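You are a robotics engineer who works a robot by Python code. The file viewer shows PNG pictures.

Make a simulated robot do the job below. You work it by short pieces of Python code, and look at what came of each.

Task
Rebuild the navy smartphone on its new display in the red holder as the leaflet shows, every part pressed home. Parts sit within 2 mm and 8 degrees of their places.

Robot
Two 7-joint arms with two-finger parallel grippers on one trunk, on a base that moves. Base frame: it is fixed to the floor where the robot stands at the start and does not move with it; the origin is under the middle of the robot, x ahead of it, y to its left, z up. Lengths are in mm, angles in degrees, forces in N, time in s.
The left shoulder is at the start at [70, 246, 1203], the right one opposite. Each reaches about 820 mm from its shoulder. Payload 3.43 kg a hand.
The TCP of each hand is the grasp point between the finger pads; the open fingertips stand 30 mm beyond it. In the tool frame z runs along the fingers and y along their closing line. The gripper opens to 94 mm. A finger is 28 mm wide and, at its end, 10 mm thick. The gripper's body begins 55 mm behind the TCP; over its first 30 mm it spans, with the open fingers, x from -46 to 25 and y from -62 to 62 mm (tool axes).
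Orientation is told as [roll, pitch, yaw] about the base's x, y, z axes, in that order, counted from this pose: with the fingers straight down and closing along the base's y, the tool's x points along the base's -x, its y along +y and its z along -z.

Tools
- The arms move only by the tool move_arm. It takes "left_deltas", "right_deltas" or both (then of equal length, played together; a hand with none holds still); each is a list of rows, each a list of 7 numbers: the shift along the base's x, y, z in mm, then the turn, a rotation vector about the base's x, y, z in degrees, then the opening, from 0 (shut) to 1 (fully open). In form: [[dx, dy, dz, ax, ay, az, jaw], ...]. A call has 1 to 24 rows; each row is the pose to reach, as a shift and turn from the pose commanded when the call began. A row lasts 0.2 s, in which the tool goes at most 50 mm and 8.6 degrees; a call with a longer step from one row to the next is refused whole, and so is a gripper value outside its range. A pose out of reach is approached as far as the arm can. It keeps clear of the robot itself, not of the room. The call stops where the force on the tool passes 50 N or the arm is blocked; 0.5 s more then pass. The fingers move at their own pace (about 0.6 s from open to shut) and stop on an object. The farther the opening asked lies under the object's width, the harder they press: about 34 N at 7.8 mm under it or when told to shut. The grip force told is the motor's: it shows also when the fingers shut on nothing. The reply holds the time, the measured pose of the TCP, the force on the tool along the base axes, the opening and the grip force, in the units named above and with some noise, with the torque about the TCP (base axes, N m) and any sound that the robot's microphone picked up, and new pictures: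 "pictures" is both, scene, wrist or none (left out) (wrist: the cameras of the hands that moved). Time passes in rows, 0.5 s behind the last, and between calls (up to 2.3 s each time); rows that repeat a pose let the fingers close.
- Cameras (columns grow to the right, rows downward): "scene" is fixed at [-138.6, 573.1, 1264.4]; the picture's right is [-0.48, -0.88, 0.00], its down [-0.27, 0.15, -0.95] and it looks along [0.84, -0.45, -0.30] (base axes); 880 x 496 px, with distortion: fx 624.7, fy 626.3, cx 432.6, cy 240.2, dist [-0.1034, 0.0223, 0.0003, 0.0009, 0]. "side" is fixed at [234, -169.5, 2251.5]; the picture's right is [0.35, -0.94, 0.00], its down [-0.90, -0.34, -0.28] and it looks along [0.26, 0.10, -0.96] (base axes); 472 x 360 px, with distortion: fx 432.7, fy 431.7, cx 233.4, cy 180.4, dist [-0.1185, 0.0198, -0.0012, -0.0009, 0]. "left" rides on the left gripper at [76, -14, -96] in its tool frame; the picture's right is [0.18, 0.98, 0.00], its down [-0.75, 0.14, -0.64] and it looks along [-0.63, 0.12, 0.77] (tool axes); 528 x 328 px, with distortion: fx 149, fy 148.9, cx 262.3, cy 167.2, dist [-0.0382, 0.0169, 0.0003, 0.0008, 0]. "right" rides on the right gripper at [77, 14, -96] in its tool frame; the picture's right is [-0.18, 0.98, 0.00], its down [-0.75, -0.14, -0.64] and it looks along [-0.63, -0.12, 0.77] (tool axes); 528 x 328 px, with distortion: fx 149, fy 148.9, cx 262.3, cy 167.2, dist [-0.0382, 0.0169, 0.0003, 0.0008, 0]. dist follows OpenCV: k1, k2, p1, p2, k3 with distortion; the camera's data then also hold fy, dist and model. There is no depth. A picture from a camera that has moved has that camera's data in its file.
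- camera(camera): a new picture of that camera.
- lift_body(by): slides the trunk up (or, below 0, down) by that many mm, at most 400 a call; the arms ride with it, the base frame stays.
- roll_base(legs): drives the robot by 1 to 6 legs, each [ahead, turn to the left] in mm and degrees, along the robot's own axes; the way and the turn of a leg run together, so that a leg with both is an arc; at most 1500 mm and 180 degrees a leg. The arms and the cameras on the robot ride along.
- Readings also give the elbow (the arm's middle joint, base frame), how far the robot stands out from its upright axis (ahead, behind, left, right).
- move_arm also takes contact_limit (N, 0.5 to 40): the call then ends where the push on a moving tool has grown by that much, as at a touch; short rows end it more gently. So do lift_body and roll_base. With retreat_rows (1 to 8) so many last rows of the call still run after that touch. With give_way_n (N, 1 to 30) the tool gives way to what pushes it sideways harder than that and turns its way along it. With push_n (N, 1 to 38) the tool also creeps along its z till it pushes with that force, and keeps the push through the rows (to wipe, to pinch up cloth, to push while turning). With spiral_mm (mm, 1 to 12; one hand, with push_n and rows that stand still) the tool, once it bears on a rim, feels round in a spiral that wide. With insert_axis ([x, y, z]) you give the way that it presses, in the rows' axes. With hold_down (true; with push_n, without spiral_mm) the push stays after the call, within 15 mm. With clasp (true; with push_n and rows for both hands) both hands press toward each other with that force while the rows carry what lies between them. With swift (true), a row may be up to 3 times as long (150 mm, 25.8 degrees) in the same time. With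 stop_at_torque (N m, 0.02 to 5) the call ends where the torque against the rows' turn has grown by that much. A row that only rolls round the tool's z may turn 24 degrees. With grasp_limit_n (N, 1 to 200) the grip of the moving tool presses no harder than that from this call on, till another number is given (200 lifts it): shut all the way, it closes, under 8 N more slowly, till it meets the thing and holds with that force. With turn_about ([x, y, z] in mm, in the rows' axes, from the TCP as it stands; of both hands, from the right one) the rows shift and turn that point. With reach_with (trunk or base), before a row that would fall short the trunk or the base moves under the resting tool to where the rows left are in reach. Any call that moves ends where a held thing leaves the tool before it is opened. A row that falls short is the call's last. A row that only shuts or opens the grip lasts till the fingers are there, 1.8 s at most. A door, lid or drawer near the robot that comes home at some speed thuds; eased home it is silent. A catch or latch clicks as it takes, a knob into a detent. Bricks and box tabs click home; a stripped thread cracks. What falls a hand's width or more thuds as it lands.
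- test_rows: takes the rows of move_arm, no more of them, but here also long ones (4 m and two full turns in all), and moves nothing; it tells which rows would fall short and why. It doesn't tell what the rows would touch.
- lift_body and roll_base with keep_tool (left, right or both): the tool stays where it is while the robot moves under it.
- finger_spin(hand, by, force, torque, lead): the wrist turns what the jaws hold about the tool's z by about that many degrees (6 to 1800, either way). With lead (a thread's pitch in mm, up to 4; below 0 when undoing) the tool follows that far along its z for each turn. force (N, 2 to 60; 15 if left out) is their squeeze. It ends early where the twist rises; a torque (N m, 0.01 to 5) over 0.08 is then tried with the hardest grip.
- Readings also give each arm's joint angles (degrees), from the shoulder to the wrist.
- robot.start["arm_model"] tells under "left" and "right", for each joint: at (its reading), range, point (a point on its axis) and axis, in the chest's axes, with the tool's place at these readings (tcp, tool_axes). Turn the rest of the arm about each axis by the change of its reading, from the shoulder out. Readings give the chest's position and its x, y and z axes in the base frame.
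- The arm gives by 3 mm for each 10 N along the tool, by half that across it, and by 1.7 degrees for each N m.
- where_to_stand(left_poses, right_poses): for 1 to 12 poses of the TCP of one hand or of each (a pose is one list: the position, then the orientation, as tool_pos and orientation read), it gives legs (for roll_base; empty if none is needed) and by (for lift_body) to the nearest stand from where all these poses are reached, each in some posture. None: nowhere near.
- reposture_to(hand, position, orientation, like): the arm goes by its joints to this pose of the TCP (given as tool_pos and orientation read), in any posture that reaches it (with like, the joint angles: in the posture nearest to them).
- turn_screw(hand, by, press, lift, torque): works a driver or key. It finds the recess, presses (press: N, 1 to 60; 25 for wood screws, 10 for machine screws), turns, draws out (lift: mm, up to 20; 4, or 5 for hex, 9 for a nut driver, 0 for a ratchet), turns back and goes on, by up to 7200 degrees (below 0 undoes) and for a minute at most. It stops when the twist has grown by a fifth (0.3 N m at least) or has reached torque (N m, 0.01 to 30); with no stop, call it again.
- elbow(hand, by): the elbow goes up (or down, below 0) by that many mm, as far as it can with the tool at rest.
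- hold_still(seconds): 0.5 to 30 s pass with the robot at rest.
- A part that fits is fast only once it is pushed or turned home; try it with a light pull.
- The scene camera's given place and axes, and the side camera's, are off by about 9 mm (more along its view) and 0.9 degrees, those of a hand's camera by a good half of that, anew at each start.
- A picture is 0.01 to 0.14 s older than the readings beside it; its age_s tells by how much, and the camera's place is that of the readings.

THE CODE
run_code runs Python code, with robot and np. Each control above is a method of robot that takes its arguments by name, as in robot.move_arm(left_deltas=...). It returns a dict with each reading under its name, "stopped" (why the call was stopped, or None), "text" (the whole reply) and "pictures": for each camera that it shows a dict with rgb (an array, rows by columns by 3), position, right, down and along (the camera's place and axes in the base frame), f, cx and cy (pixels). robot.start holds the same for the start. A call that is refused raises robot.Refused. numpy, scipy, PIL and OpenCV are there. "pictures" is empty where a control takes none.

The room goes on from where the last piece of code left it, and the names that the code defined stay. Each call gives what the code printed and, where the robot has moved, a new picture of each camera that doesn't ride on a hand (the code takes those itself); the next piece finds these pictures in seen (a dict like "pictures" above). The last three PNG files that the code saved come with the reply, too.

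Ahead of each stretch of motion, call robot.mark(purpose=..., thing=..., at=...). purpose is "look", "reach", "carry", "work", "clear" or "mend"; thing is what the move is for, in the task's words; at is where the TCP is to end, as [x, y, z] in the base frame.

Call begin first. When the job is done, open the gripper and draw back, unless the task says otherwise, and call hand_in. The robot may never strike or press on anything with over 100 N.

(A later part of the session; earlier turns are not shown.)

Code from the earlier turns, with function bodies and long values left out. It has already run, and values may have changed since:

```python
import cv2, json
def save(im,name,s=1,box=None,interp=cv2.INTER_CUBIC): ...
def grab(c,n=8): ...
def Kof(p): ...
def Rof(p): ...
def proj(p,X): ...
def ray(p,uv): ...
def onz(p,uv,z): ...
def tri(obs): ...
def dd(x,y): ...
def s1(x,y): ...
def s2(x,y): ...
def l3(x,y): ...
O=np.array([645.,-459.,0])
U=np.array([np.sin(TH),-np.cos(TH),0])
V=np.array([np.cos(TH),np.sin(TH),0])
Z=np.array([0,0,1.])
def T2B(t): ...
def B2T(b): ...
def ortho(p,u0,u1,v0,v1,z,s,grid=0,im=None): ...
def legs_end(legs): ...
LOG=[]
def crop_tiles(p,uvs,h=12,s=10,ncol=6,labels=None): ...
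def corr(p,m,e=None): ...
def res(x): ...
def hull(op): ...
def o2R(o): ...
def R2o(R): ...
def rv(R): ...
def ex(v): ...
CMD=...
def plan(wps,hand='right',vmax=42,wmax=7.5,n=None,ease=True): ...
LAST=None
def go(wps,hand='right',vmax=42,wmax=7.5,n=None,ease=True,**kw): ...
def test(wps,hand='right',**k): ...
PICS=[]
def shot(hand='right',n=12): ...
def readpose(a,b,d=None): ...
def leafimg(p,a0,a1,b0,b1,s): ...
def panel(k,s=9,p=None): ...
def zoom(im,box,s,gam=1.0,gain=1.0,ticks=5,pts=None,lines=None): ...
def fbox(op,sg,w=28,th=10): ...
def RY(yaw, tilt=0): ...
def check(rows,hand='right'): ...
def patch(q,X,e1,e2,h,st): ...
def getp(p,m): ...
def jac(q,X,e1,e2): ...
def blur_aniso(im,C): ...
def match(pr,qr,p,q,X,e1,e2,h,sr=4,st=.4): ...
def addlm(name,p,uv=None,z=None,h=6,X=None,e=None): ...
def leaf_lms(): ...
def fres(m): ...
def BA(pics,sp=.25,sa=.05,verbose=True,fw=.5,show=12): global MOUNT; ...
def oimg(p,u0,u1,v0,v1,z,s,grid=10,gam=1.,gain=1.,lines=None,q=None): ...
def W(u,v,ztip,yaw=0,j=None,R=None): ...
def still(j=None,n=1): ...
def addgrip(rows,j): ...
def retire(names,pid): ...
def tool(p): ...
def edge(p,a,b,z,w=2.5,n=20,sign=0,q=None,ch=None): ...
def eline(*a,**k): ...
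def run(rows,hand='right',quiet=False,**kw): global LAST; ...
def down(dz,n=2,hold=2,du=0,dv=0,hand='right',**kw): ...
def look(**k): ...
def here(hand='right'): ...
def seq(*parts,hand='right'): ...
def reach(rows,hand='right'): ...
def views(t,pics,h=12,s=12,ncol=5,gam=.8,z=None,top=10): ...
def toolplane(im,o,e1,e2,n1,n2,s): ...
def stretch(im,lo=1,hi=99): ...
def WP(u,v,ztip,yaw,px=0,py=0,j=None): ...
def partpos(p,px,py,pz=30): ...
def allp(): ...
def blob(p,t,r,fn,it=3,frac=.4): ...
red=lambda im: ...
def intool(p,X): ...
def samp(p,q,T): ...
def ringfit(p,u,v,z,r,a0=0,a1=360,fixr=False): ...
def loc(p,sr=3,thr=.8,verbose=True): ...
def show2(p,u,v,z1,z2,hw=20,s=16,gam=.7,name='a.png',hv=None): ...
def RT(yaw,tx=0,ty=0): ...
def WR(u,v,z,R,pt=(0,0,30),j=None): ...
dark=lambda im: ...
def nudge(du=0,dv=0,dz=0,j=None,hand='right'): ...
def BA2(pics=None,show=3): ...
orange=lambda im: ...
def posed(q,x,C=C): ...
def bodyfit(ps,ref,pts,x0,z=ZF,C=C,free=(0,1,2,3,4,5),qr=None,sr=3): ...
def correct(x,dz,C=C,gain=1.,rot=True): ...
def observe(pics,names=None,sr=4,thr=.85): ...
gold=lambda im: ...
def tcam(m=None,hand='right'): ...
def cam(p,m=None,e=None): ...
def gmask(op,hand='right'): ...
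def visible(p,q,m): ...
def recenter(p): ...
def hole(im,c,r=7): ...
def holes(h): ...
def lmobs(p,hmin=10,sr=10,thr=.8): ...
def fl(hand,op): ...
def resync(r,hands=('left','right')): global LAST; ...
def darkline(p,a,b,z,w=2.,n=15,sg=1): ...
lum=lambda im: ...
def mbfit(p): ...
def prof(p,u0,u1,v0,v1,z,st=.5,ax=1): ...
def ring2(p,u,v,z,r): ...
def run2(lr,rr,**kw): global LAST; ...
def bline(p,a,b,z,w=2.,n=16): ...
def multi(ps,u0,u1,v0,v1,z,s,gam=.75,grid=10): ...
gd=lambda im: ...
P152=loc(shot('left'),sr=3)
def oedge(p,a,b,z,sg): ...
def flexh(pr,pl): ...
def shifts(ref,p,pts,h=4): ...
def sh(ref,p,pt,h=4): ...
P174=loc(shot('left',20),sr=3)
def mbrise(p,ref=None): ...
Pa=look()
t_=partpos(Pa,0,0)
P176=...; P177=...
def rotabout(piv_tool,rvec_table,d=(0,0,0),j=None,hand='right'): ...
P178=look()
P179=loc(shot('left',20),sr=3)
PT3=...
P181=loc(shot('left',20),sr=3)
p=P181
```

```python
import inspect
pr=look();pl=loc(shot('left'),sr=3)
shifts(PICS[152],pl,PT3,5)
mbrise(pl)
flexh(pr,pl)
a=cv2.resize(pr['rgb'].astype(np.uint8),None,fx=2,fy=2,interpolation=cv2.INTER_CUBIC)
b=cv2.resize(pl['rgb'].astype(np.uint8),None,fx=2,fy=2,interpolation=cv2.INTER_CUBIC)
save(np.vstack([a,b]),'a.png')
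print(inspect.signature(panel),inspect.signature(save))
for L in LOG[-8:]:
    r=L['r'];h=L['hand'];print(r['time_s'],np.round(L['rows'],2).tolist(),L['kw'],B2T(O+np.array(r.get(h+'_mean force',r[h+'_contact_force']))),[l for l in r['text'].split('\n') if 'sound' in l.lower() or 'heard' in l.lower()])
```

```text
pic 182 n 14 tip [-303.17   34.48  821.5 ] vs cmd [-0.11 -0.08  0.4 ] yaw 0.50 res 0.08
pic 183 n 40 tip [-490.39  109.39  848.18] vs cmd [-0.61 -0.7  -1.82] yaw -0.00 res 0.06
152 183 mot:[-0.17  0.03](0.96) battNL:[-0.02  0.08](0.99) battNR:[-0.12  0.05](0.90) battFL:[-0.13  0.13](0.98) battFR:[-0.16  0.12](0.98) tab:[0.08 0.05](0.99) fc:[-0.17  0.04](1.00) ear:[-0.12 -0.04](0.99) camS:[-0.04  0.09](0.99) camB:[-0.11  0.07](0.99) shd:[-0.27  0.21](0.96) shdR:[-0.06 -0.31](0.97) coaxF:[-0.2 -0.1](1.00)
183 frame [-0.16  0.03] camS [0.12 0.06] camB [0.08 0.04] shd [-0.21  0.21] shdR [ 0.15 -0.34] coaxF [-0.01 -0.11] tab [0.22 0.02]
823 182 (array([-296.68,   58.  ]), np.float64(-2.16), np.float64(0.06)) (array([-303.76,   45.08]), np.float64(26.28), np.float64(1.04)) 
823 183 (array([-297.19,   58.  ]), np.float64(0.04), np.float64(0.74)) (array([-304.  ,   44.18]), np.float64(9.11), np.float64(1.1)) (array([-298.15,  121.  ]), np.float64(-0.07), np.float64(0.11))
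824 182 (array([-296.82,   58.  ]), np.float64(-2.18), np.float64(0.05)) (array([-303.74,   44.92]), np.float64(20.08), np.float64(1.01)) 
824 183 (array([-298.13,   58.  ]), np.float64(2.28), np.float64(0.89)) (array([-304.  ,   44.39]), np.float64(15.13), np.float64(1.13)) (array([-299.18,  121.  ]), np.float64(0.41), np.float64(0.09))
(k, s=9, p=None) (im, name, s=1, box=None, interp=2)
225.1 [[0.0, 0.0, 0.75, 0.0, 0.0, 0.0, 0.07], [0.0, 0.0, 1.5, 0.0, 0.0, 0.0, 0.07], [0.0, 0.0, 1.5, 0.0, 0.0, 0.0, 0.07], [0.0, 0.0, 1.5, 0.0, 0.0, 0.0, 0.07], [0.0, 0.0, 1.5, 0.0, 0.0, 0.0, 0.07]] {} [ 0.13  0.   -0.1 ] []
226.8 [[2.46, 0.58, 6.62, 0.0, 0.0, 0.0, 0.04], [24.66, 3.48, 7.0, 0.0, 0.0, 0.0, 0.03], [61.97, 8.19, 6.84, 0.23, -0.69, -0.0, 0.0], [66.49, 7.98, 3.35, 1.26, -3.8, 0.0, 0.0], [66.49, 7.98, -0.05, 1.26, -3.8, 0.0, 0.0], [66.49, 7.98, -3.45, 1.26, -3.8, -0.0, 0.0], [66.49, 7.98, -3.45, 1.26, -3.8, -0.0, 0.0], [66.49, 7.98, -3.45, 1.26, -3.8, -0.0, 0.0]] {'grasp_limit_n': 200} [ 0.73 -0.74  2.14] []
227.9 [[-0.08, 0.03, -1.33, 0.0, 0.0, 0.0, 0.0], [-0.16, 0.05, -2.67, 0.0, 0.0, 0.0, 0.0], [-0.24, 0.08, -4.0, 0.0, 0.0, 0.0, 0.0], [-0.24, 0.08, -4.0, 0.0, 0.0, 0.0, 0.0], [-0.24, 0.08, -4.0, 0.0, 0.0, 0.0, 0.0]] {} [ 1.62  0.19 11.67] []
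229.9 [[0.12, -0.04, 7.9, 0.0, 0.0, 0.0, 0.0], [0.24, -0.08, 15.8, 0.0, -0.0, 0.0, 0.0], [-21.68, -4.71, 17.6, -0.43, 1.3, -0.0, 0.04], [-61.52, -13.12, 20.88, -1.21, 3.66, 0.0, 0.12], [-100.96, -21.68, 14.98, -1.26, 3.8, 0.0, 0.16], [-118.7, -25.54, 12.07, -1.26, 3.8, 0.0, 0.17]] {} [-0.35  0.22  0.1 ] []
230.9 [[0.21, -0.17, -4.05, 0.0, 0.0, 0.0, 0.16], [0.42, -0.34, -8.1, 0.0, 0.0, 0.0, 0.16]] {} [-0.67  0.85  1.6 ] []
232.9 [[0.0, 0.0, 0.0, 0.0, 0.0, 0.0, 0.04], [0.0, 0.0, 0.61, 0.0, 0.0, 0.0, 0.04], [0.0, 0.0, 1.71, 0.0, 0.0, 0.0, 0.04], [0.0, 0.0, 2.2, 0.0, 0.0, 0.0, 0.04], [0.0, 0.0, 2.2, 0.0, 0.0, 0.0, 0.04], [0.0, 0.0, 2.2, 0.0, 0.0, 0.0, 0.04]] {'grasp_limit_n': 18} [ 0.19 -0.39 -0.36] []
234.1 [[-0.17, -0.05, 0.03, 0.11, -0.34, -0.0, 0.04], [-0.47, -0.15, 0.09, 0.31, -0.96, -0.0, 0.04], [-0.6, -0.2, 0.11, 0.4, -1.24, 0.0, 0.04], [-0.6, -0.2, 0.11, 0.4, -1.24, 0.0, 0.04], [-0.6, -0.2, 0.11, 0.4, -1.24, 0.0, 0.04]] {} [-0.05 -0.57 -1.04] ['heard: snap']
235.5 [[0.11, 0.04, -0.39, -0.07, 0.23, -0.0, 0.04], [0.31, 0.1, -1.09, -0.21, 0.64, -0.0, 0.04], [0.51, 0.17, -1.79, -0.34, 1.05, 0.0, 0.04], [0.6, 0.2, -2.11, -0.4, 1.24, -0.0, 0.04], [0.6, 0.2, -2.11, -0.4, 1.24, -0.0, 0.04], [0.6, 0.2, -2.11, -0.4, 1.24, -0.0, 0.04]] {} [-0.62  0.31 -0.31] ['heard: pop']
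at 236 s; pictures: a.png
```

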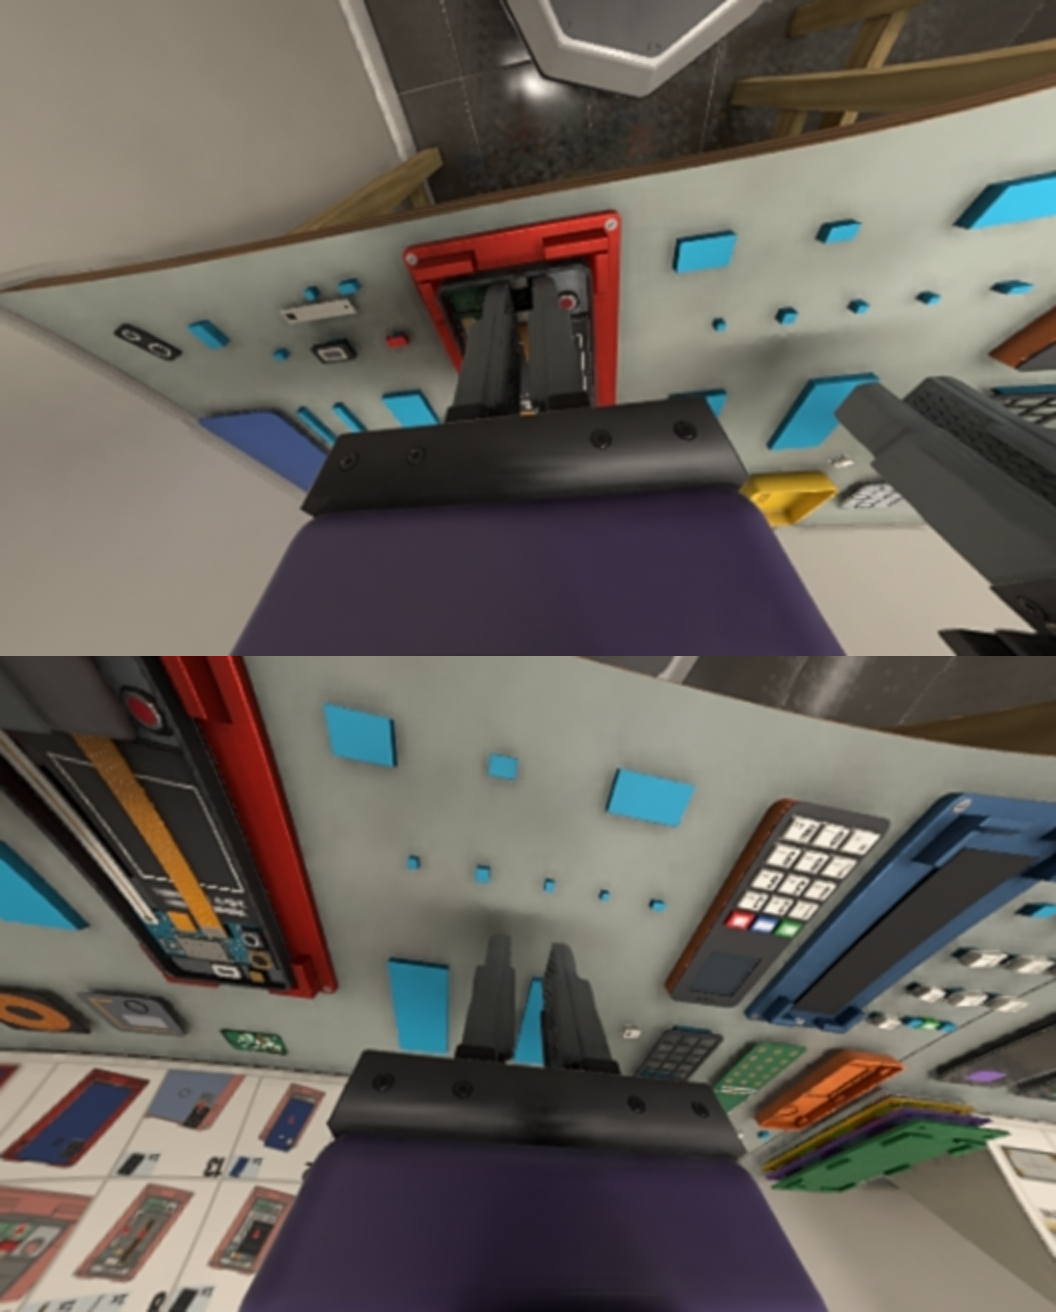

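```python
for p in PICS[150:]:
    if p['cam']=='left':
        shifts(PICS[152],p,PT3,5)
for L in LOG[-24:]:
    r=L['r'];h=L['hand'];print(r['time_s'],h,B2T(L['cp']+L['cR']@[0,0,30]),r[h+'_opening'],r[h+'_grip_force'],B2T(O+np.array(r.get(h+'_mean force',r[h+'_contact_force']))),[l for l in r['text'].split('\n') if 'sound' in l.lower() or 'heard' in l.lower()])
print([(p['id'],p['cam'],np.round(B2T(p['cp']),1).tolist()) for p in PICS[150:] if p['cam']=='right'])
```

```text
152 150 mot:[-0.04 -0.06](0.99) battNL:[ 0.01 -0.01](0.99) battNR:[ 0.01 -0.03](0.99) battFL:[-0.17 -0.04](0.93) battFR:[-0.38  0.25](0.84) tab:[ 0.15 -0.03](0.98) fc:[-0.19  0.02](0.99) ear:[-0.08 -0.1 ](0.97) camS:[0.01 0.04](0.99) camB:[-0.03 -0.07](0.99) shd:[-0.2  -0.18](0.92) shdR:[ 0.35 -0.25](0.97) coaxF:[-0.68 -0.4 ](0.96)
152 152 mot:[0. 0.](1.00) battNL:[0. 0.](1.00) battNR:[-0.  0.](1.00) battFL:[ 0. -0.](1.00) battFR:[ 0. -0.](1.00) tab:[ 0. -0.](1.00) fc:[-0.01 -0.01](1.00) ear:[-0. -0.](1.00) camS:[0. 0.](1.00) camB:[-0. -0.](1.00) shd:[0. 0.](1.00) shdR:[0. 0.](1.00) coaxF:[-0.01 -0.01](1.00)
152 156 mot:[ 0.03 -0.04](0.97) battNL:[-0.   -0.01](0.99) battNR:[-0.06  0.02](0.91) battFL:[-0.01  0.03](0.99) battFR:- tab:[ 1.2  -0.51](0.77) fc:[-0.1 -0. ](1.00) ear:[0.09 0.06](0.99) camS:[-0.03 -0.03](0.99) camB:[-0.17 -0.02](1.00) shd:[-0.28 -0.08](0.97) shdR:[ 0.4  -0.14](0.97) coaxF:[-0.51  0.8 ](0.61)
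152 160 mot:[ 0.03 -0.01](0.99) battNL:[0.09 0.1 ](0.99) battNR:[0.11 0.08](0.99) battFL:[0.13 0.06](0.99) battFR:- tab:[-0.06 -0.3 ](0.96) fc:[0.05 0.15](1.00) ear:[0.07 0.11](0.99) camS:[-0.01  0.06](0.98) camB:[-0.04  0.09](0.99) shd:[-0.29  0.07](0.94) shdR:[ 0.49 -0.01](0.96) coaxF:[-0.4  0.5](0.54)
152 162 mot:[-0.17  0.04](0.98) battNL:[-0.03  0.19](0.99) battNR:[-0.01  0.17](0.99) battFL:[-0.15  0.39](0.97) battFR:- tab:[-0.18 -0.18](0.94) fc:[-0.17  0.17](0.99) ear:[-0.04  0.04](0.97) camS:[-0.19  0.08](0.97) camB:[-0.24  0.25](0.99) shd:[-0.77  0.24](0.89) shdR:[ 0.67 -0.11](0.96) coaxF:[-0.54  0.05](0.93)
152 164 mot:[0.01 0.17](0.99) battNL:[0.01 0.23](0.99) battNR:[0.06 0.28](0.99) battFL:[-0.12  0.23](0.90) battFR:- tab:[-0.18 -0.27](0.94) fc:[-0.05  0.31](1.00) ear:[0.1  0.21](0.98) camS:[-0.22  0.26](0.97) camB:[-0.22  0.39](0.99) shd:[-0.38  0.21](0.92) shdR:[0.32 0.16](0.98) coaxF:[-0.6   0.21](0.93)
152 167 mot:[-0.1   0.13](0.98) battNL:[0.01 0.24](0.99) battNR:[0.02 0.2 ](0.99) battFL:[0.07 0.05](0.98) battFR:- tab:[-0.05 -0.25](0.95) fc:[0.02 0.23](1.00) ear:[0.03 0.2 ](0.98) camS:[-0.08  0.18](0.98) camB:[-0.3  -0.03](0.99) shd:[-0.49 -0.06](0.93) shdR:[ 0.13 -0.37](0.97) coaxF:[-0.37  0.79](0.72)
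152 169 mot:[-0.04  0.15](0.99) battNL:[-0.01  0.24](0.99) battNR:[-0.03  0.2 ](1.00) battFL:[0.01 0.16](0.97) battFR:- tab:[-0.26 -0.24](0.95) fc:[0.06 0.22](0.99) ear:[0.12 0.23](0.97) camS:[-0.21 -0.04](0.97) camB:[-0.38 -0.07](0.99) shd:[-0.55 -0.06](0.91) shdR:[ 0.34 -0.12](0.97) coaxF:[-0.56  0.5 ](0.76)
152 172 mot:[-0.08  0.18](0.99) battNL:[0.02 0.23](0.99) battNR:[0.12 0.18](0.98) battFL:[-0.23  0.53](0.97) battFR:[-0.11  0.46](0.97) tab:[0.1  0.22](0.98) fc:[-0.21  0.09](0.99) ear:[-0.54  0.2 ](0.59) camS:[-0.74 -0.21](0.95) camB:[-1.11 -0.46](0.98) shd:- shdR:- coaxF:[-0.59 -0.21](0.97)
152 174 mot:[-0.18  0.17](0.94) battNL:[0.08 0.27](0.98) battNR:[0.1  0.19](0.92) battFL:[0.04 0.18](0.96) battFR:[0.22 0.16](0.97) tab:[0.16 0.07](0.99) fc:[-0.08  0.33](0.99) ear:[-0.05  0.17](0.98) camS:[-0.25 -0.05](0.98) camB:[-0.33 -0.12](0.99) shd:[-0.38 -0.06](0.99) shdR:[-0.18 -0.45](0.95) coaxF:[-0.22 -0.29](0.99)
152 177 mot:[-0.11  0.38](0.95) battNL:[0.03 0.24](0.98) battNR:[0.06 0.38](0.87) battFL:[-0.1   0.17](0.97) battFR:[0.3  0.11](0.95) tab:[0.13 0.17](0.99) fc:[-0.13  0.23](1.00) ear:[-0.19  0.08](0.98) camS:[0.2  0.27](0.97) camB:[0.01 0.16](1.00) shd:[ 0.1  -0.03](0.99) shdR:[ 0.27 -0.29](0.96) coaxF:[ 0.11 -0.06](0.99)
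152 179 mot:[1.56 0.32](0.92) battNL:[1.51 0.62](0.98) battNR:[1.91 0.59](0.91) battFL:[0.64 0.93](0.92) battFR:[1.28 1.04](0.93) tab:[0.7  0.59](0.98) fc:[-0.    0.35](0.99) ear:[-0.05  0.12](0.98) camS:[0.52 0.68](0.96) camB:[0.28 0.64](0.99) shd:[0.3 0.1](0.90) shdR:[0.47 0.31](0.99) coaxF:[0.51 0.36](0.98)
152 181 mot:[-0.17  0.03](0.96) battNL:[-0.02  0.08](0.99) battNR:[-0.13  0.04](0.90) battFL:[-0.13  0.13](0.98) battFR:[-0.16  0.12](0.98) tab:[0.07 0.05](0.99) fc:[-0.17  0.04](1.00) ear:[-0.11 -0.04](0.99) camS:[-0.04  0.09](0.99) camB:[-0.12  0.06](0.99) shd:[-0.28  0.2 ](0.96) shdR:[-0.05 -0.3 ](0.96) coaxF:[-0.2 -0.1](1.00)
152 183 mot:[-0.17  0.03](0.96) battNL:[-0.02  0.08](0.99) battNR:[-0.12  0.05](0.90) battFL:[-0.13  0.13](0.98) battFR:[-0.16  0.12](0.98) tab:[0.08 0.05](0.99) fc:[-0.17  0.04](1.00) ear:[-0.12 -0.04](0.99) camS:[-0.04  0.09](0.99) camB:[-0.11  0.07](0.99) shd:[-0.27  0.21](0.96) shdR:[-0.06 -0.31](0.97) coaxF:[-0.2 -0.1](1.00)
204.6 right [-270.95   88.96  825.9 ] 6.7 7.2 [ 0.03 -0.22  0.  ] []
205.1 right [-270.5    89.26  825.5 ] 6.7 6.6 [ 0.34  0.41 -0.5 ] []
206.3 right [-270.5    89.26  828.5 ] 8.9 0.1 [-0.22  0.28 -0.3 ] []
207.7 right [-277.51   88.69  822.77] 0.1 26.7 [-0.76  0.19  0.54] []
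208.8 right [-277.81   88.56  818.77] 0.1 26.5 [ 1.45 -1.51  7.1 ] ['heard: snap']
211.2 right [-129.   150.2  813.5] 20.0 0.0 [ 0.   -0.32  0.7 ] []
212.0 right [-129.6  149.1  806.2] 16.0 0.1 [-0.7   0.75  0.2 ] []
213.0 right [-129.6  149.1  806.2] 11.5 15.2 [ 0.13  0.27 -0.06] []
215.2 right [-304.3    89.38  829.5 ] 11.5 15.0 [ 0.95 -0.63  1.1 ] []
216.0 right [-303.95   89.48  824.6 ] 11.5 14.7 [ 0.09  0.6  -0.1 ] []
217.2 right [-304.7    89.58  819.  ] 11.5 15.0 [ 0.58 -1.28  8.15] []
218.2 right [-304.7    89.58  827.  ] 15.4 0.1 [-0.15 -0.48 -0.3 ] []
220.2 right [-304.7    89.28  818.8 ] 0.2 24.1 [ 1.29 -2.5   9.8 ] ['heard: snap, pop']
221.1 right [-304.7    89.28  827.8 ] 0.2 23.9 [-0.06 -0.82  0.  ] []
222.1 right [-304.2    89.28  821.  ] 16.2 0.0 [-0.55 -0.27  1.21] []
223.8 right [-303.9    89.28  823.  ] 11.6 5.6 [ 0.01  0.12 -0.1 ] []
225.1 right [-304.36   89.43  824.8 ] 7.8 0.0 [ 0.13  0.   -0.1 ] []
226.8 right [-291.07  157.27  821.  ] 0.0 26.8 [ 0.73 -0.74  2.14] []
227.9 right [-291.22  157.07  817.  ] 0.0 26.3 [ 1.62  0.19 11.67] []
229.9 right [-303.6   34.2  829. ] 15.9 0.1 [-0.35  0.22  0.1 ] []
230.9 right [-303.15   34.5   820.9 ] 15.2 0.0 [-0.67  0.85  1.6 ] []
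232.9 right [-303.15   34.5   823.1 ] 11.6 15.7 [ 0.19 -0.39 -0.36] []
234.1 right [-303.15   34.55  823.22] 11.6 15.5 [-0.05 -0.57 -1.04] ['heard: snap']
235.5 right [-303.15   34.5   821.1 ] 11.6 15.6 [-0.62  0.31 -0.31] ['heard: pop']
[(151, 'right', [-128.4, 150.8, 843.5]), (153, 'right', [-129.4, 149.5, 835.4]), (154, 'right', [-129.3, 149.6, 835.6]), (155, 'right', [-304.5, 89.5, 858.9]), (157, 'right', [-303.2, 89.0, 854.9]), (158, 'right', [-304.4, 90.7, 852.3]), (159, 'right', [-304.6, 89.3, 857.4]), (161, 'right', [-304.0, 89.7, 852.8]), (163, 'right', [-304.7, 88.9, 858.5]), (165, 'right', [-304.0, 89.9, 851.5]), (166, 'right', [-304.3, 89.2, 852.8]), (168, 'right', [-304.5, 89.8, 854.4]), (170, 'right', [-291.0, 155.0, 851.7]), (171, 'right', [-291.1, 155.4, 850.4]), (173, 'right', [-303.8, 33.8, 858.8]), (175, 'right', [-303.7, 34.6, 850.8]), (176, 'right', [-303.5, 34.2, 852.6]), (178, 'right', [-303.5, 33.6, 853.1]), (180, 'right', [-303.3, 33.9, 851.6]), (182, 'right', [-303.3, 33.9, 851.6])]
at 236 s; pictures: none, as the robot has not moved
```

```python
robot.mark(purpose='mend',thing='flex cable and main board',at=[float(x) for x in CMD['right']['p']+Z*1.2])
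r=run(seq(([rotabout((0,0,29),(1.3,0,0),d=(0,0,1.2))],dict(n=4)),('hold',1)),'right')
pr=look();pl=loc(shot('left'),sr=3)
shifts(PICS[152],pl,PT3,5)
mbrise(pl)
flexh(pr,pl)
save(multi([PICS[183],pl],-345,-255,10,180,822.5,5),'a.png')
```

```text
t236.6 tip [-305.25   35.62  822.81] err [-2.09  1.09  0.51] rot [0.01 0.   0.05] F [0.35 0.1  0.6 ] Tq [-0.01 -0.01  0.01] op 11.6 gf 15.9 stop None []
pic 184 n 15 tip [-303.63   35.09  822.17] vs cmd [-0.47  0.58 -0.13] yaw 0.41 res 0.10
pic 185 n 39 tip [-490.47  109.22  848.25] vs cmd [-0.7  -0.86 -1.75] yaw -0.01 res 0.06
152 185 mot:[-0.09  0.13](0.96) battNL:[0.04 0.06](0.99) battNR:[-0.02  0.03](0.92) battFL:[-0.02 -0.02](0.99) battFR:[-0.05  0.05](0.99) tab:[0.24 0.05](0.99) fc:[-0.1   0.17](1.00) ear:[0.12 0.02](0.99) camS:[-0.02  0.1 ](0.99) camB:[-0.11  0.16](0.99) shd:[-0.16  0.19](0.97) shdR:[-0.02 -0.19](0.99) coaxF:[-0.15 -0.13](1.00)
185 frame [-0.    0.05] camS [-0.02  0.05] camB [-0.08  0.1 ] shd [-0.3   0.23] shdR [-0.02 -0.23] coaxF [-0.13 -0.18] tab [0.18 0.02]
823 184 (array([-297.01,   58.  ]), np.float64(-3.14), np.float64(0.06)) (array([-303.86,   44.72]), np.float64(34.34), np.float64(1.05)) 
823 185 (array([-296.32,   58.  ]), np.float64(-7.72), np.float64(0.73)) (array([-304.  ,   43.96]), np.float64(8.35), np.float64(0.55)) (array([-295.8,  121. ]), np.float64(-0.35), np.float64(0.06))
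824 184 (array([-297.14,   58.  ]), np.float64(-3.13), np.float64(0.06)) (array([-303.58,   44.82]), np.float64(32.58), np.float64(0.69)) 
824 185 (array([-297.15,   58.  ]), np.float64(-5.89), np.float64(0.55)) (array([-304.  ,   44.17]), np.float64(11.66), np.float64(0.56)) (array([-296.05,  121.  ]), np.float64(-1.51), np.float64(0.05))
at 237 s; pictures: scene, side, a.png
```

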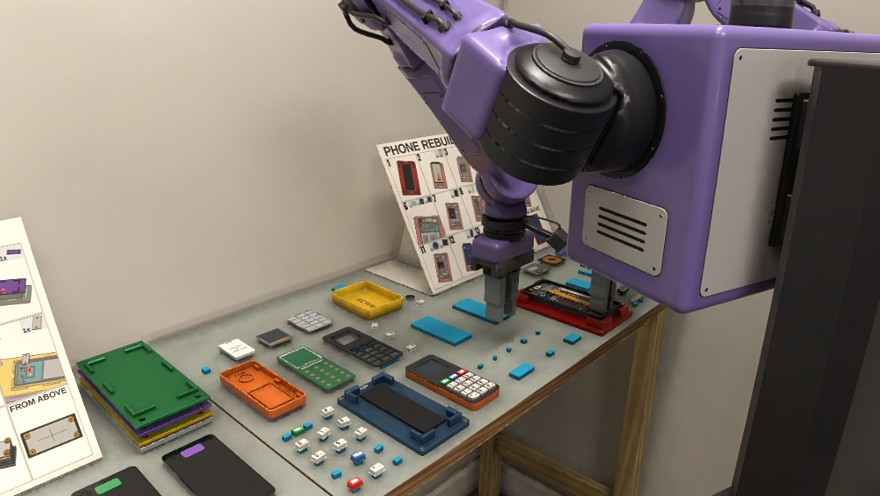

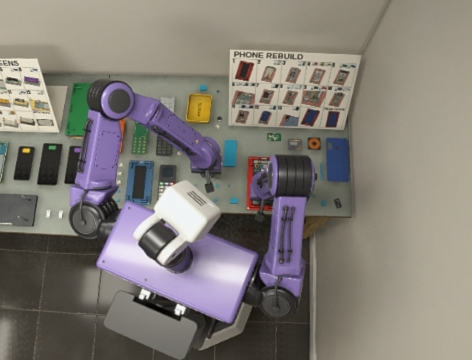

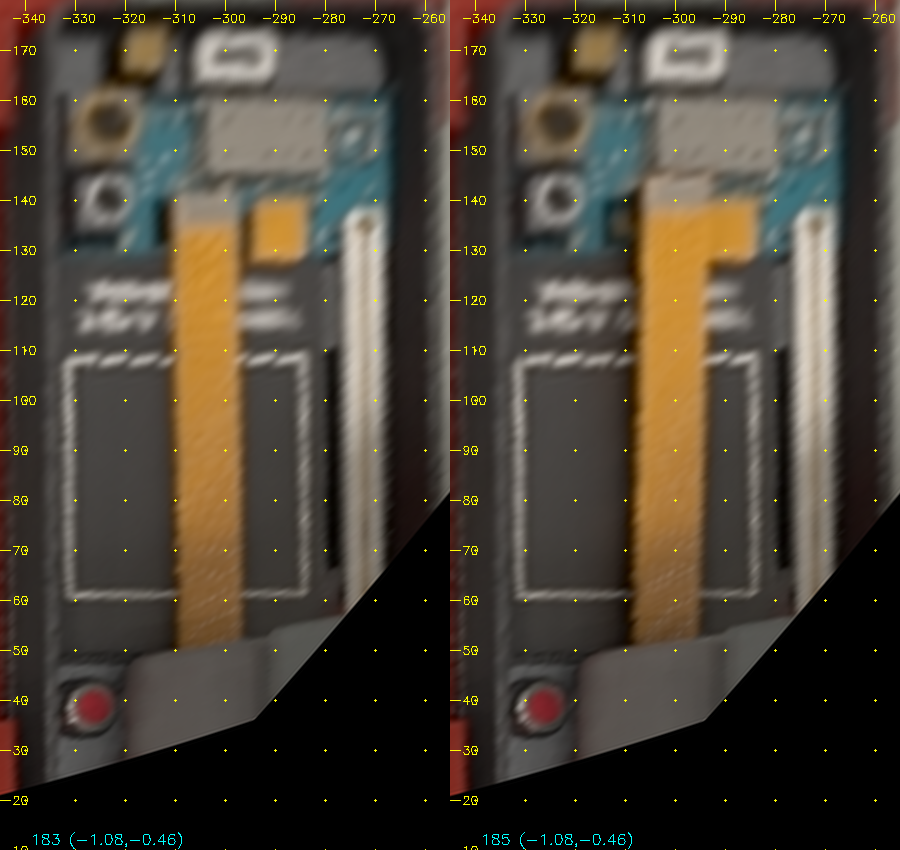

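```python
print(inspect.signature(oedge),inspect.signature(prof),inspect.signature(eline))
for i in (156,160,162,164,167,169,172,174,177,179,181,183,185):
    p=PICS[i];out=[]
    for v0,v1 in((62,72),(72,82),(104,110),(110,116),(116,126)):
        try:
            e=oedge(p,(-297,v0),(-297,v1),822.9,-1);out.append('%.2f(%.2f)'%(e[0][0],e[2]))
        except Exception as x: out.append('-')
    out2=[]
    for v0,v1 in((54,60),(64,74),(74,84),(104,110),(110,116),(116,126)):
        try:
            e=oedge(p,(-309.5,v0),(-309.5,v1),822.9,1);out2.append('%.2f(%.2f)'%(e[0][0],e[2]))
        except Exception as x: out2.append('-')
    print(i,'R',out,'L',out2)
save(multi([PICS[i] for i in(152,160,164,174,179,183)],-325,-280,25,150,822.9,6),'a.png')
```

```text
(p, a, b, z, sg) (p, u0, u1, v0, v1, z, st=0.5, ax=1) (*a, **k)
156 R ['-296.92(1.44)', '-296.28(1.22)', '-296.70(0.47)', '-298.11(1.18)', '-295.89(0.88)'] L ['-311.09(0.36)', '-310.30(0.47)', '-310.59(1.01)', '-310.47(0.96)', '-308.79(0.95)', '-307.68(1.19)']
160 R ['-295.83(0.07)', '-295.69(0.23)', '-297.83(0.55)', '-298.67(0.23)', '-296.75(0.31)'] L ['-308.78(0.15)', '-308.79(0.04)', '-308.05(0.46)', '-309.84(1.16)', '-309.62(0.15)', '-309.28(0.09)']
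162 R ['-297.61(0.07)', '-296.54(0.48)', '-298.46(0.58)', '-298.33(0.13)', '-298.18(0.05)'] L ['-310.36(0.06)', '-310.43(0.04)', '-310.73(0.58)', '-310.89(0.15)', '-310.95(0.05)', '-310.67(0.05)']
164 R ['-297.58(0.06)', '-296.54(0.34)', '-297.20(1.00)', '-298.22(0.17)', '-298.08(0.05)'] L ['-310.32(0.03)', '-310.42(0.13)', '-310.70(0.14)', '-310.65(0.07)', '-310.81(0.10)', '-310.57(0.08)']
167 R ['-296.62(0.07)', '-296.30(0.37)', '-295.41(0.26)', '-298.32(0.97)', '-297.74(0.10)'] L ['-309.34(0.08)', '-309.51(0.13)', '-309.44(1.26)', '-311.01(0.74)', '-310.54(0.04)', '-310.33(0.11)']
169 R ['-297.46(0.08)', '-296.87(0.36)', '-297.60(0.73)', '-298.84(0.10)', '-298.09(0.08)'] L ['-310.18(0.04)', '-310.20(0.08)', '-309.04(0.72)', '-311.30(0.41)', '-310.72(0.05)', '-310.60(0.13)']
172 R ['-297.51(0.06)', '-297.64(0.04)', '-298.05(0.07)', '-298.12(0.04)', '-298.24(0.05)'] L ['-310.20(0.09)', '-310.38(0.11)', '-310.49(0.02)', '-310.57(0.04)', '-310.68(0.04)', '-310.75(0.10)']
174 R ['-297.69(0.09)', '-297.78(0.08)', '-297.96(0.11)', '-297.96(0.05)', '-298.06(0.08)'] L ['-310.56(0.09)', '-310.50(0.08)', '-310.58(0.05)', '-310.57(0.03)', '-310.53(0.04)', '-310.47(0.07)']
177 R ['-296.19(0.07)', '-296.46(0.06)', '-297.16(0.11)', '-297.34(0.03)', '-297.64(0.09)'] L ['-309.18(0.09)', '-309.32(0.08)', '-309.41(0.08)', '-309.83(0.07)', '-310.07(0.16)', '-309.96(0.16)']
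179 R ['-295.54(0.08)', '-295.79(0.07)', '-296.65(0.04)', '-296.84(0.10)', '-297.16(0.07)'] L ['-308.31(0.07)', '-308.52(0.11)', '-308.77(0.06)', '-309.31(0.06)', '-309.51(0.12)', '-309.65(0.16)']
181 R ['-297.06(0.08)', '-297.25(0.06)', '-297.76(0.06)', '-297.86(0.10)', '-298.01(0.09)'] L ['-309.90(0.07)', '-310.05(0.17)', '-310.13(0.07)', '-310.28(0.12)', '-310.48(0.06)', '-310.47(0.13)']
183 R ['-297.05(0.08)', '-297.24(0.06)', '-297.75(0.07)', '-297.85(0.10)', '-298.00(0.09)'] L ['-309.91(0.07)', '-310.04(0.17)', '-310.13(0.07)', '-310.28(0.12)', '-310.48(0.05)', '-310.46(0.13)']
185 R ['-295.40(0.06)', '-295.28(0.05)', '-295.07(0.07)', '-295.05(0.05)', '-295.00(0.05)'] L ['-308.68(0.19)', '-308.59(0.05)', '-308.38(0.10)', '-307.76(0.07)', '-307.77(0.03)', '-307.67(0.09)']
at 237 s; pictures: a.png
```

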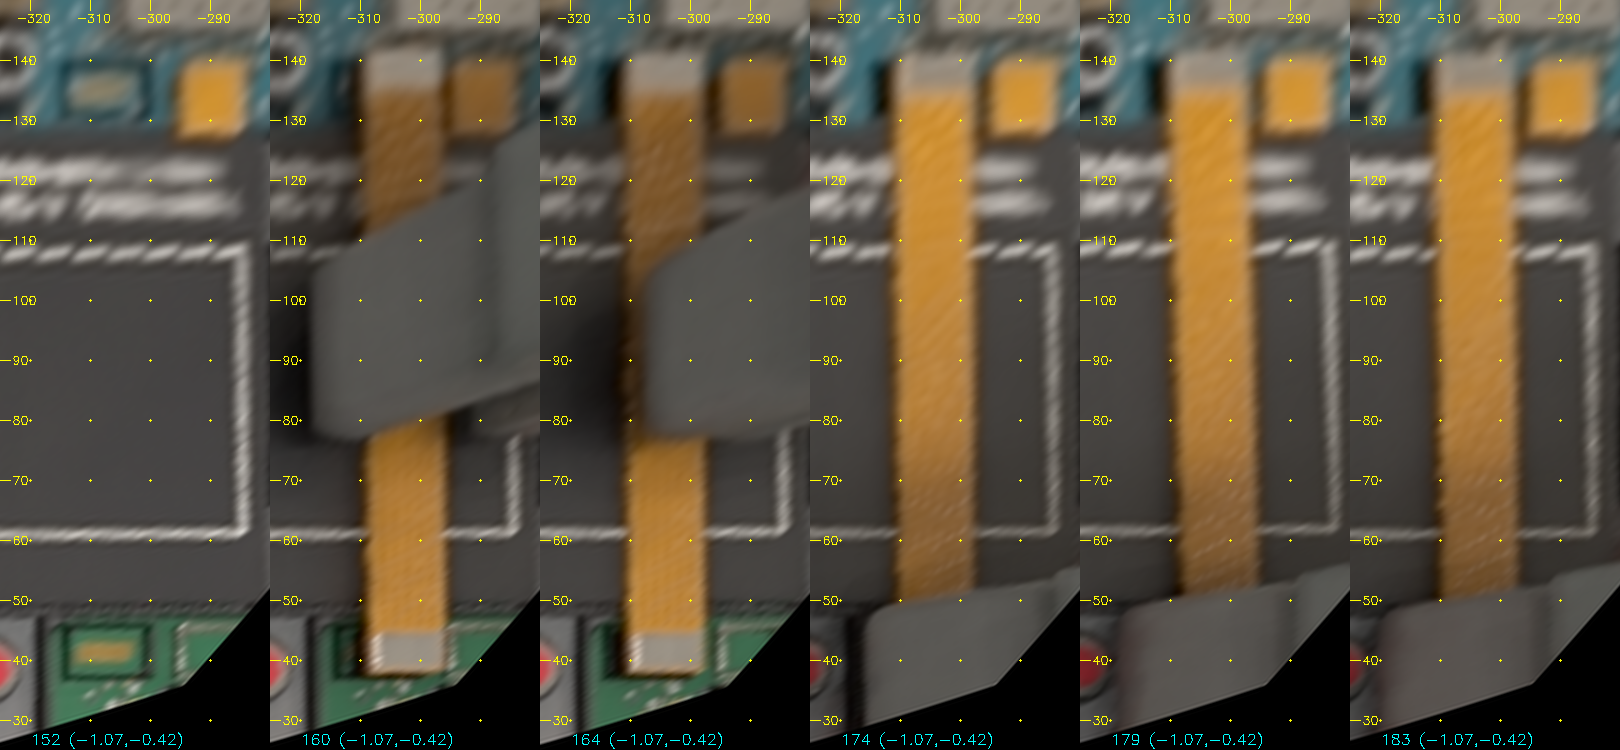

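```python
def flexe(p):
    out=[]
    for v0,v1 in((62,72),(72,82),(104,110),(110,116),(116,126)):
        try:
            a=oedge(p,(-296.5,v0),(-296.5,v1),822.9,-1);b=oedge(p,(-309.5,v0),(-309.5,v1),822.9,1)
            out.append('%d: %.2f(%.2f) %.2f(%.2f)'%((v0+v1)/2,b[0][0],b[2],a[0][0],a[2]))
        except Exception as x: out.append('-')
    print(p['id'],' | '.join(out))
robot.mark(purpose='mend',thing='flex cable',at=[float(x) for x in CMD['right']['p']])
r=run(seq(([rotabout((0,0,29),(-0.9,0,0),d=(0.15,-0.15,0))],dict(n=2)),('hold',1)),'right')
pr=look();pl=loc(shot('left'),sr=3)
shifts(PICS[152],pl,PT3,5)
for i in (160,174,183,185): flexe(PICS[i])
flexe(pl)
for i in (175,176,182,184,pr['id']): print(i,oedge(PICS[i],(-297.5,48),(-297.5,68),823.5,-1))
save(multi([PICS[160],PICS[174],PICS[183],pl],-325,-280,25,150,822.9,7),'a.png')
```

```text
t238.3 tip [-302.83   34.87  821.4 ] err [ 0.22  0.62 -0.9 ] rot [0.03 0.22 0.15] F [-0.69 -0.2  -0.5 ] Tq [-0.01  0.03 -0.01] op 11.6 gf 15.3 stop None []
pic 186 n 15 tip [-303.24   35.34  821.89] vs cmd [-0.25  1.06 -0.41] yaw 0.47 res 0.11
pic 187 n 39 tip [-490.28  109.24  848.25] vs cmd [-0.51 -0.85 -1.75] yaw -0.00 res 0.07
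152 187 mot:[-0.08  0.1 ](0.97) battNL:[0.03 0.1 ](0.99) battNR:[0.01 0.25](0.89) battFL:[-0.1   0.01](0.99) battFR:[0.03 0.08](0.99) tab:[0.18 0.12](0.99) fc:[-0.09  0.15](1.00) ear:[0.15 0.07](0.99) camS:[-0.02  0.13](0.97) camB:[-0.2   0.14](0.99) shd:[-0.07 -0.01](0.98) shdR:[-0.01 -0.19](0.98) coaxF:[-0.09 -0.05](1.00)
160 67: -308.75(0.05) -295.83(0.07) | 77: -308.18(0.37) -295.65(0.27) | 107: -309.84(1.16) -297.03(0.61) | 113: -309.62(0.15) -298.31(0.42) | 121: -309.28(0.09) -296.73(0.27)
174 67: -310.43(0.08) -297.69(0.08) | 77: -310.60(0.06) -297.76(0.07) | 107: -310.57(0.03) -297.84(0.08) | 113: -310.53(0.04) -297.83(0.05) | 121: -310.47(0.07) -297.91(0.06)
183 67: -309.98(0.19) -297.05(0.08) | 77: -310.13(0.07) -297.24(0.06) | 107: -310.28(0.12) -297.67(0.06) | 113: -310.48(0.05) -297.74(0.09) | 121: -310.46(0.13) -297.87(0.08)
185 67: -308.64(0.12) -295.32(0.07) | 77: -308.45(0.10) -295.12(0.06) | 107: -307.76(0.07) -294.80(0.07) | 113: -307.77(0.03) -294.76(0.05) | 121: -307.67(0.09) -294.70(0.03)
187 67: -308.84(0.13) -295.84(0.07) | 77: -308.91(0.11) -295.85(0.08) | 107: -308.68(0.06) -295.81(0.09) | 113: -308.53(0.03) -295.85(0.09) | 121: -308.41(0.05) -295.84(0.15)
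175 (array([-297.74,   58.  ]), np.float64(-0.25), np.float64(0.06))
176 (array([-297.06,   58.  ]), np.float64(-2.92), np.float64(0.08))
182 (array([-296.75,   58.  ]), np.float64(-2.13), np.float64(0.05))
184 (array([-297.07,   58.  ]), np.float64(-3.15), np.float64(0.06))
186 (array([-296.77,   58.  ]), np.float64(-2.56), np.float64(0.07))
at 238 s; pictures: scene, side, a.png
```

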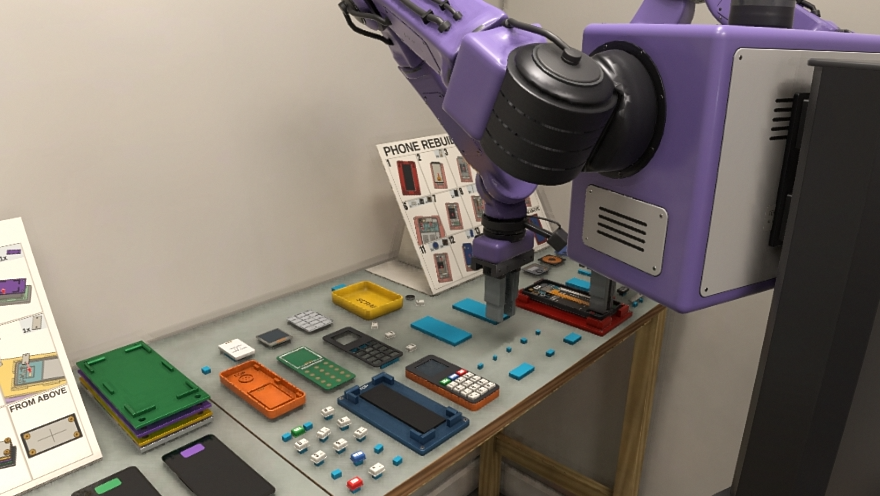

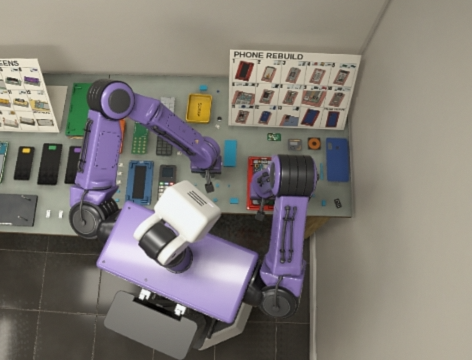

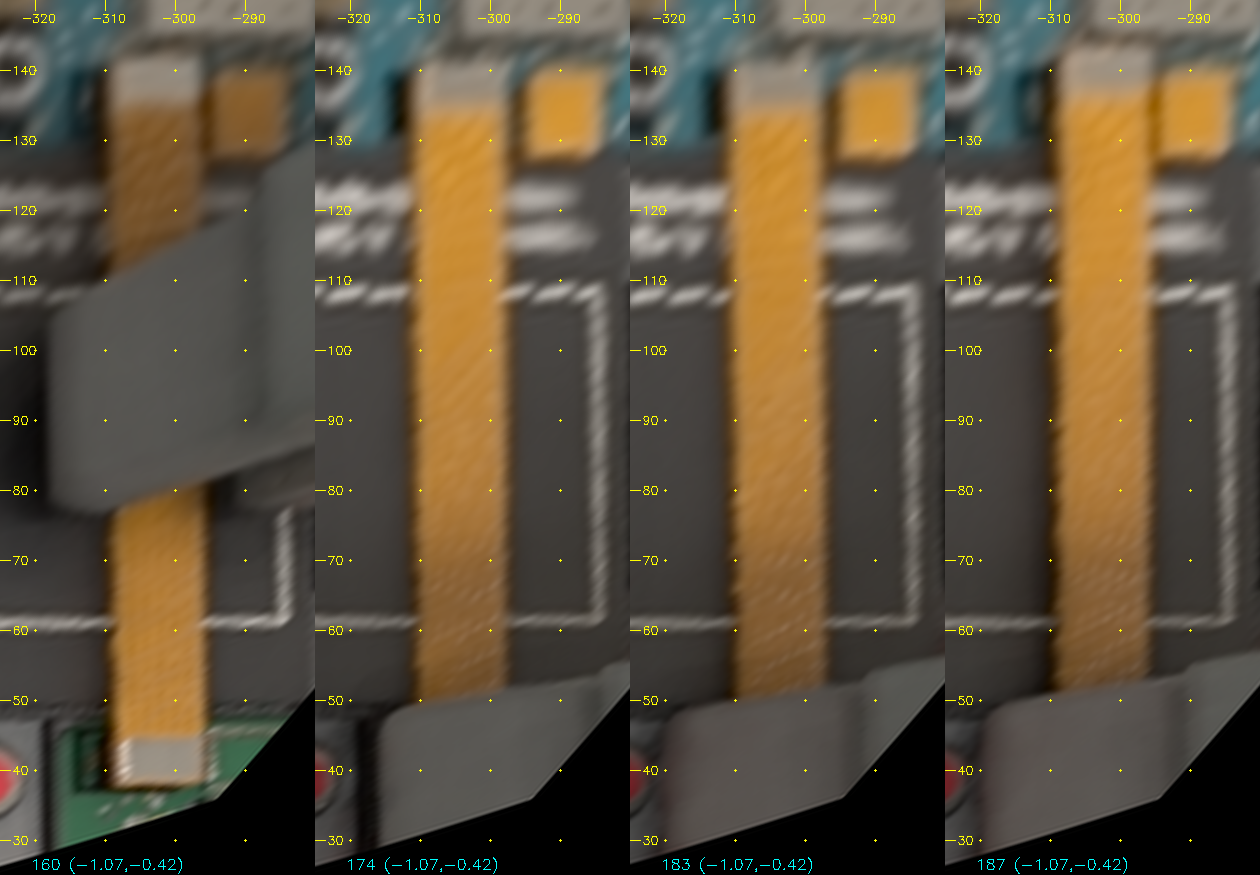

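```python
r=run(seq(([nudge(-0.2,-1.0,0)],dict(n=1)),('hold',1)),'right')
pr=look();pl=loc(shot('left'),sr=3)
flexe(pl)
for p in (PICS[160],PICS[164],PICS[174],PICS[183],PICS[187],pl): print(p['id'],oedge(p,(-308,134.8),(-299,134.8),822.9,1),oedge(p,(-308,134.8),(-299,134.8),822.9,-1), sh(PICS[183],p,(-304,137,822.9),5))
save(multi([PICS[160],PICS[174],PICS[183],pl],-325,-280,25,150,822.9,7),'a.png')
```

```text
t238.8 tip [-303.21   34.99  822.3 ] err [0.04 1.74 0.  ] rot [0.03 0.22 0.15] F [-0.09 -0.29  0.1 ] Tq [0.   0.   0.01] op 11.6 gf 15.4 stop None []
pic 188 n 15 tip [-303.28   34.38  821.67] vs cmd [-0.08  1.1  -0.63] yaw 0.48 res 0.10
pic 189 n 39 tip [-490.25  109.25  848.25] vs cmd [-0.47 -0.84 -1.75] yaw -0.00 res 0.06
189 67: -308.99(0.13) -296.07(0.09) | 77: -309.11(0.09) -296.06(0.07) | 107: -308.77(0.07) -295.99(0.13) | 113: -308.66(0.05) -295.98(0.02) | 121: -308.49(0.05) -296.03(0.10)
160 (array([-303.5 ,  135.32]), np.float64(2.76), np.float64(0.18)) (array([-307.76,  132.33]), np.float64(6.32), np.float64(0.0)) [nan nan]
164 (array([-303.5 ,  134.74]), np.float64(3.0), np.float64(0.2)) (array([-299.24,  132.72]), np.float64(4.27), np.float64(0.0)) [nan nan]
Traceback (most recent call last):
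  File "code184", line 4, in <module>
    for p in (PICS[160],PICS[164],PICS[174],PICS[183],PICS[187],pl): print(p['id'],oedge(p,(-308,134.8),(-299,134.8),822.9,1),oedge(p,(-308,134.8),(-299,134.8),822.9,-1), sh(PICS[183],p,(-304,137,822.9),5))
                                                                                                                              ~~~~~^^^^^^^^^^^^^^^^^^^^^^^^^^^^^^^^^^^^^^
  File "code157", line 2, in oedge
    def oedge(p,a,b,z,sg): return eline(p,a,b,z,w=2.5,sign=sg,ch=np.array([1,0,-1.]))
                                  ~~~~~^^^^^^^^^^^^^^^^^^^^^^^^^^^^^^^^^^^^^^^^^^^^^^
  File "code21", line 29, in eline
    e=edge(*a,**k);ax=int(np.ptp(e[:,1])>np.ptp(e[:,0]));c=np.polyfit(e[:,ax],e[:,1-ax],1)
                                 ~^^^^^
IndexError: too many indices for array: array is 1-dimensional, but 2 were indexed
at 239 s; pictures: scene, side
```

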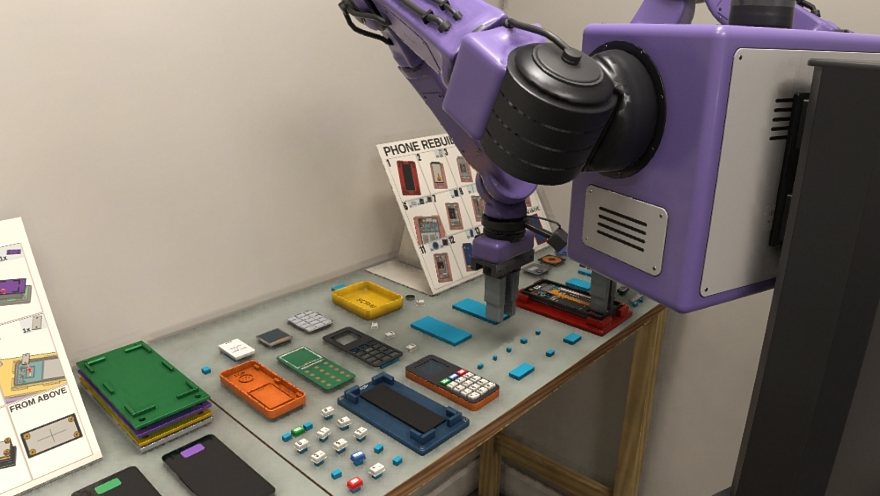

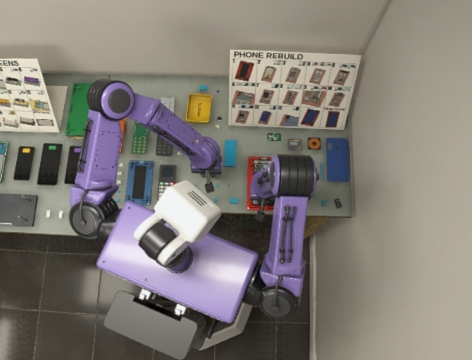

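```python
for p in (PICS[160],PICS[164],PICS[174],PICS[183],PICS[187],pl): print(p['id'],oedge(p,(-308,134.8),(-299,134.8),822.9,1), sh(PICS[183],p,(-304,137,822.9),5))
save(multi([PICS[160],PICS[174],PICS[183],pl],-325,-280,25,150,822.9,7),'a.png')
```

```text
160 (array([-303.5 ,  135.32]), np.float64(2.76), np.float64(0.18)) [nan nan]
164 (array([-303.5 ,  134.74]), np.float64(3.0), np.float64(0.2)) [nan nan]
174 (array([-303.5 ,  134.37]), np.float64(5.08), np.float64(0.09)) [-0.09 -0.09]
183 (array([-303.5 ,  134.37]), np.float64(5.21), np.float64(0.04)) [0. 0.]
187 (array([-303.5 ,  136.03]), np.float64(2.77), np.float64(0.17)) [nan nan]
189 (array([-303.5 ,  135.16]), np.float64(3.92), np.float64(0.22)) [nan nan]
at 239 s; pictures: a.png
```

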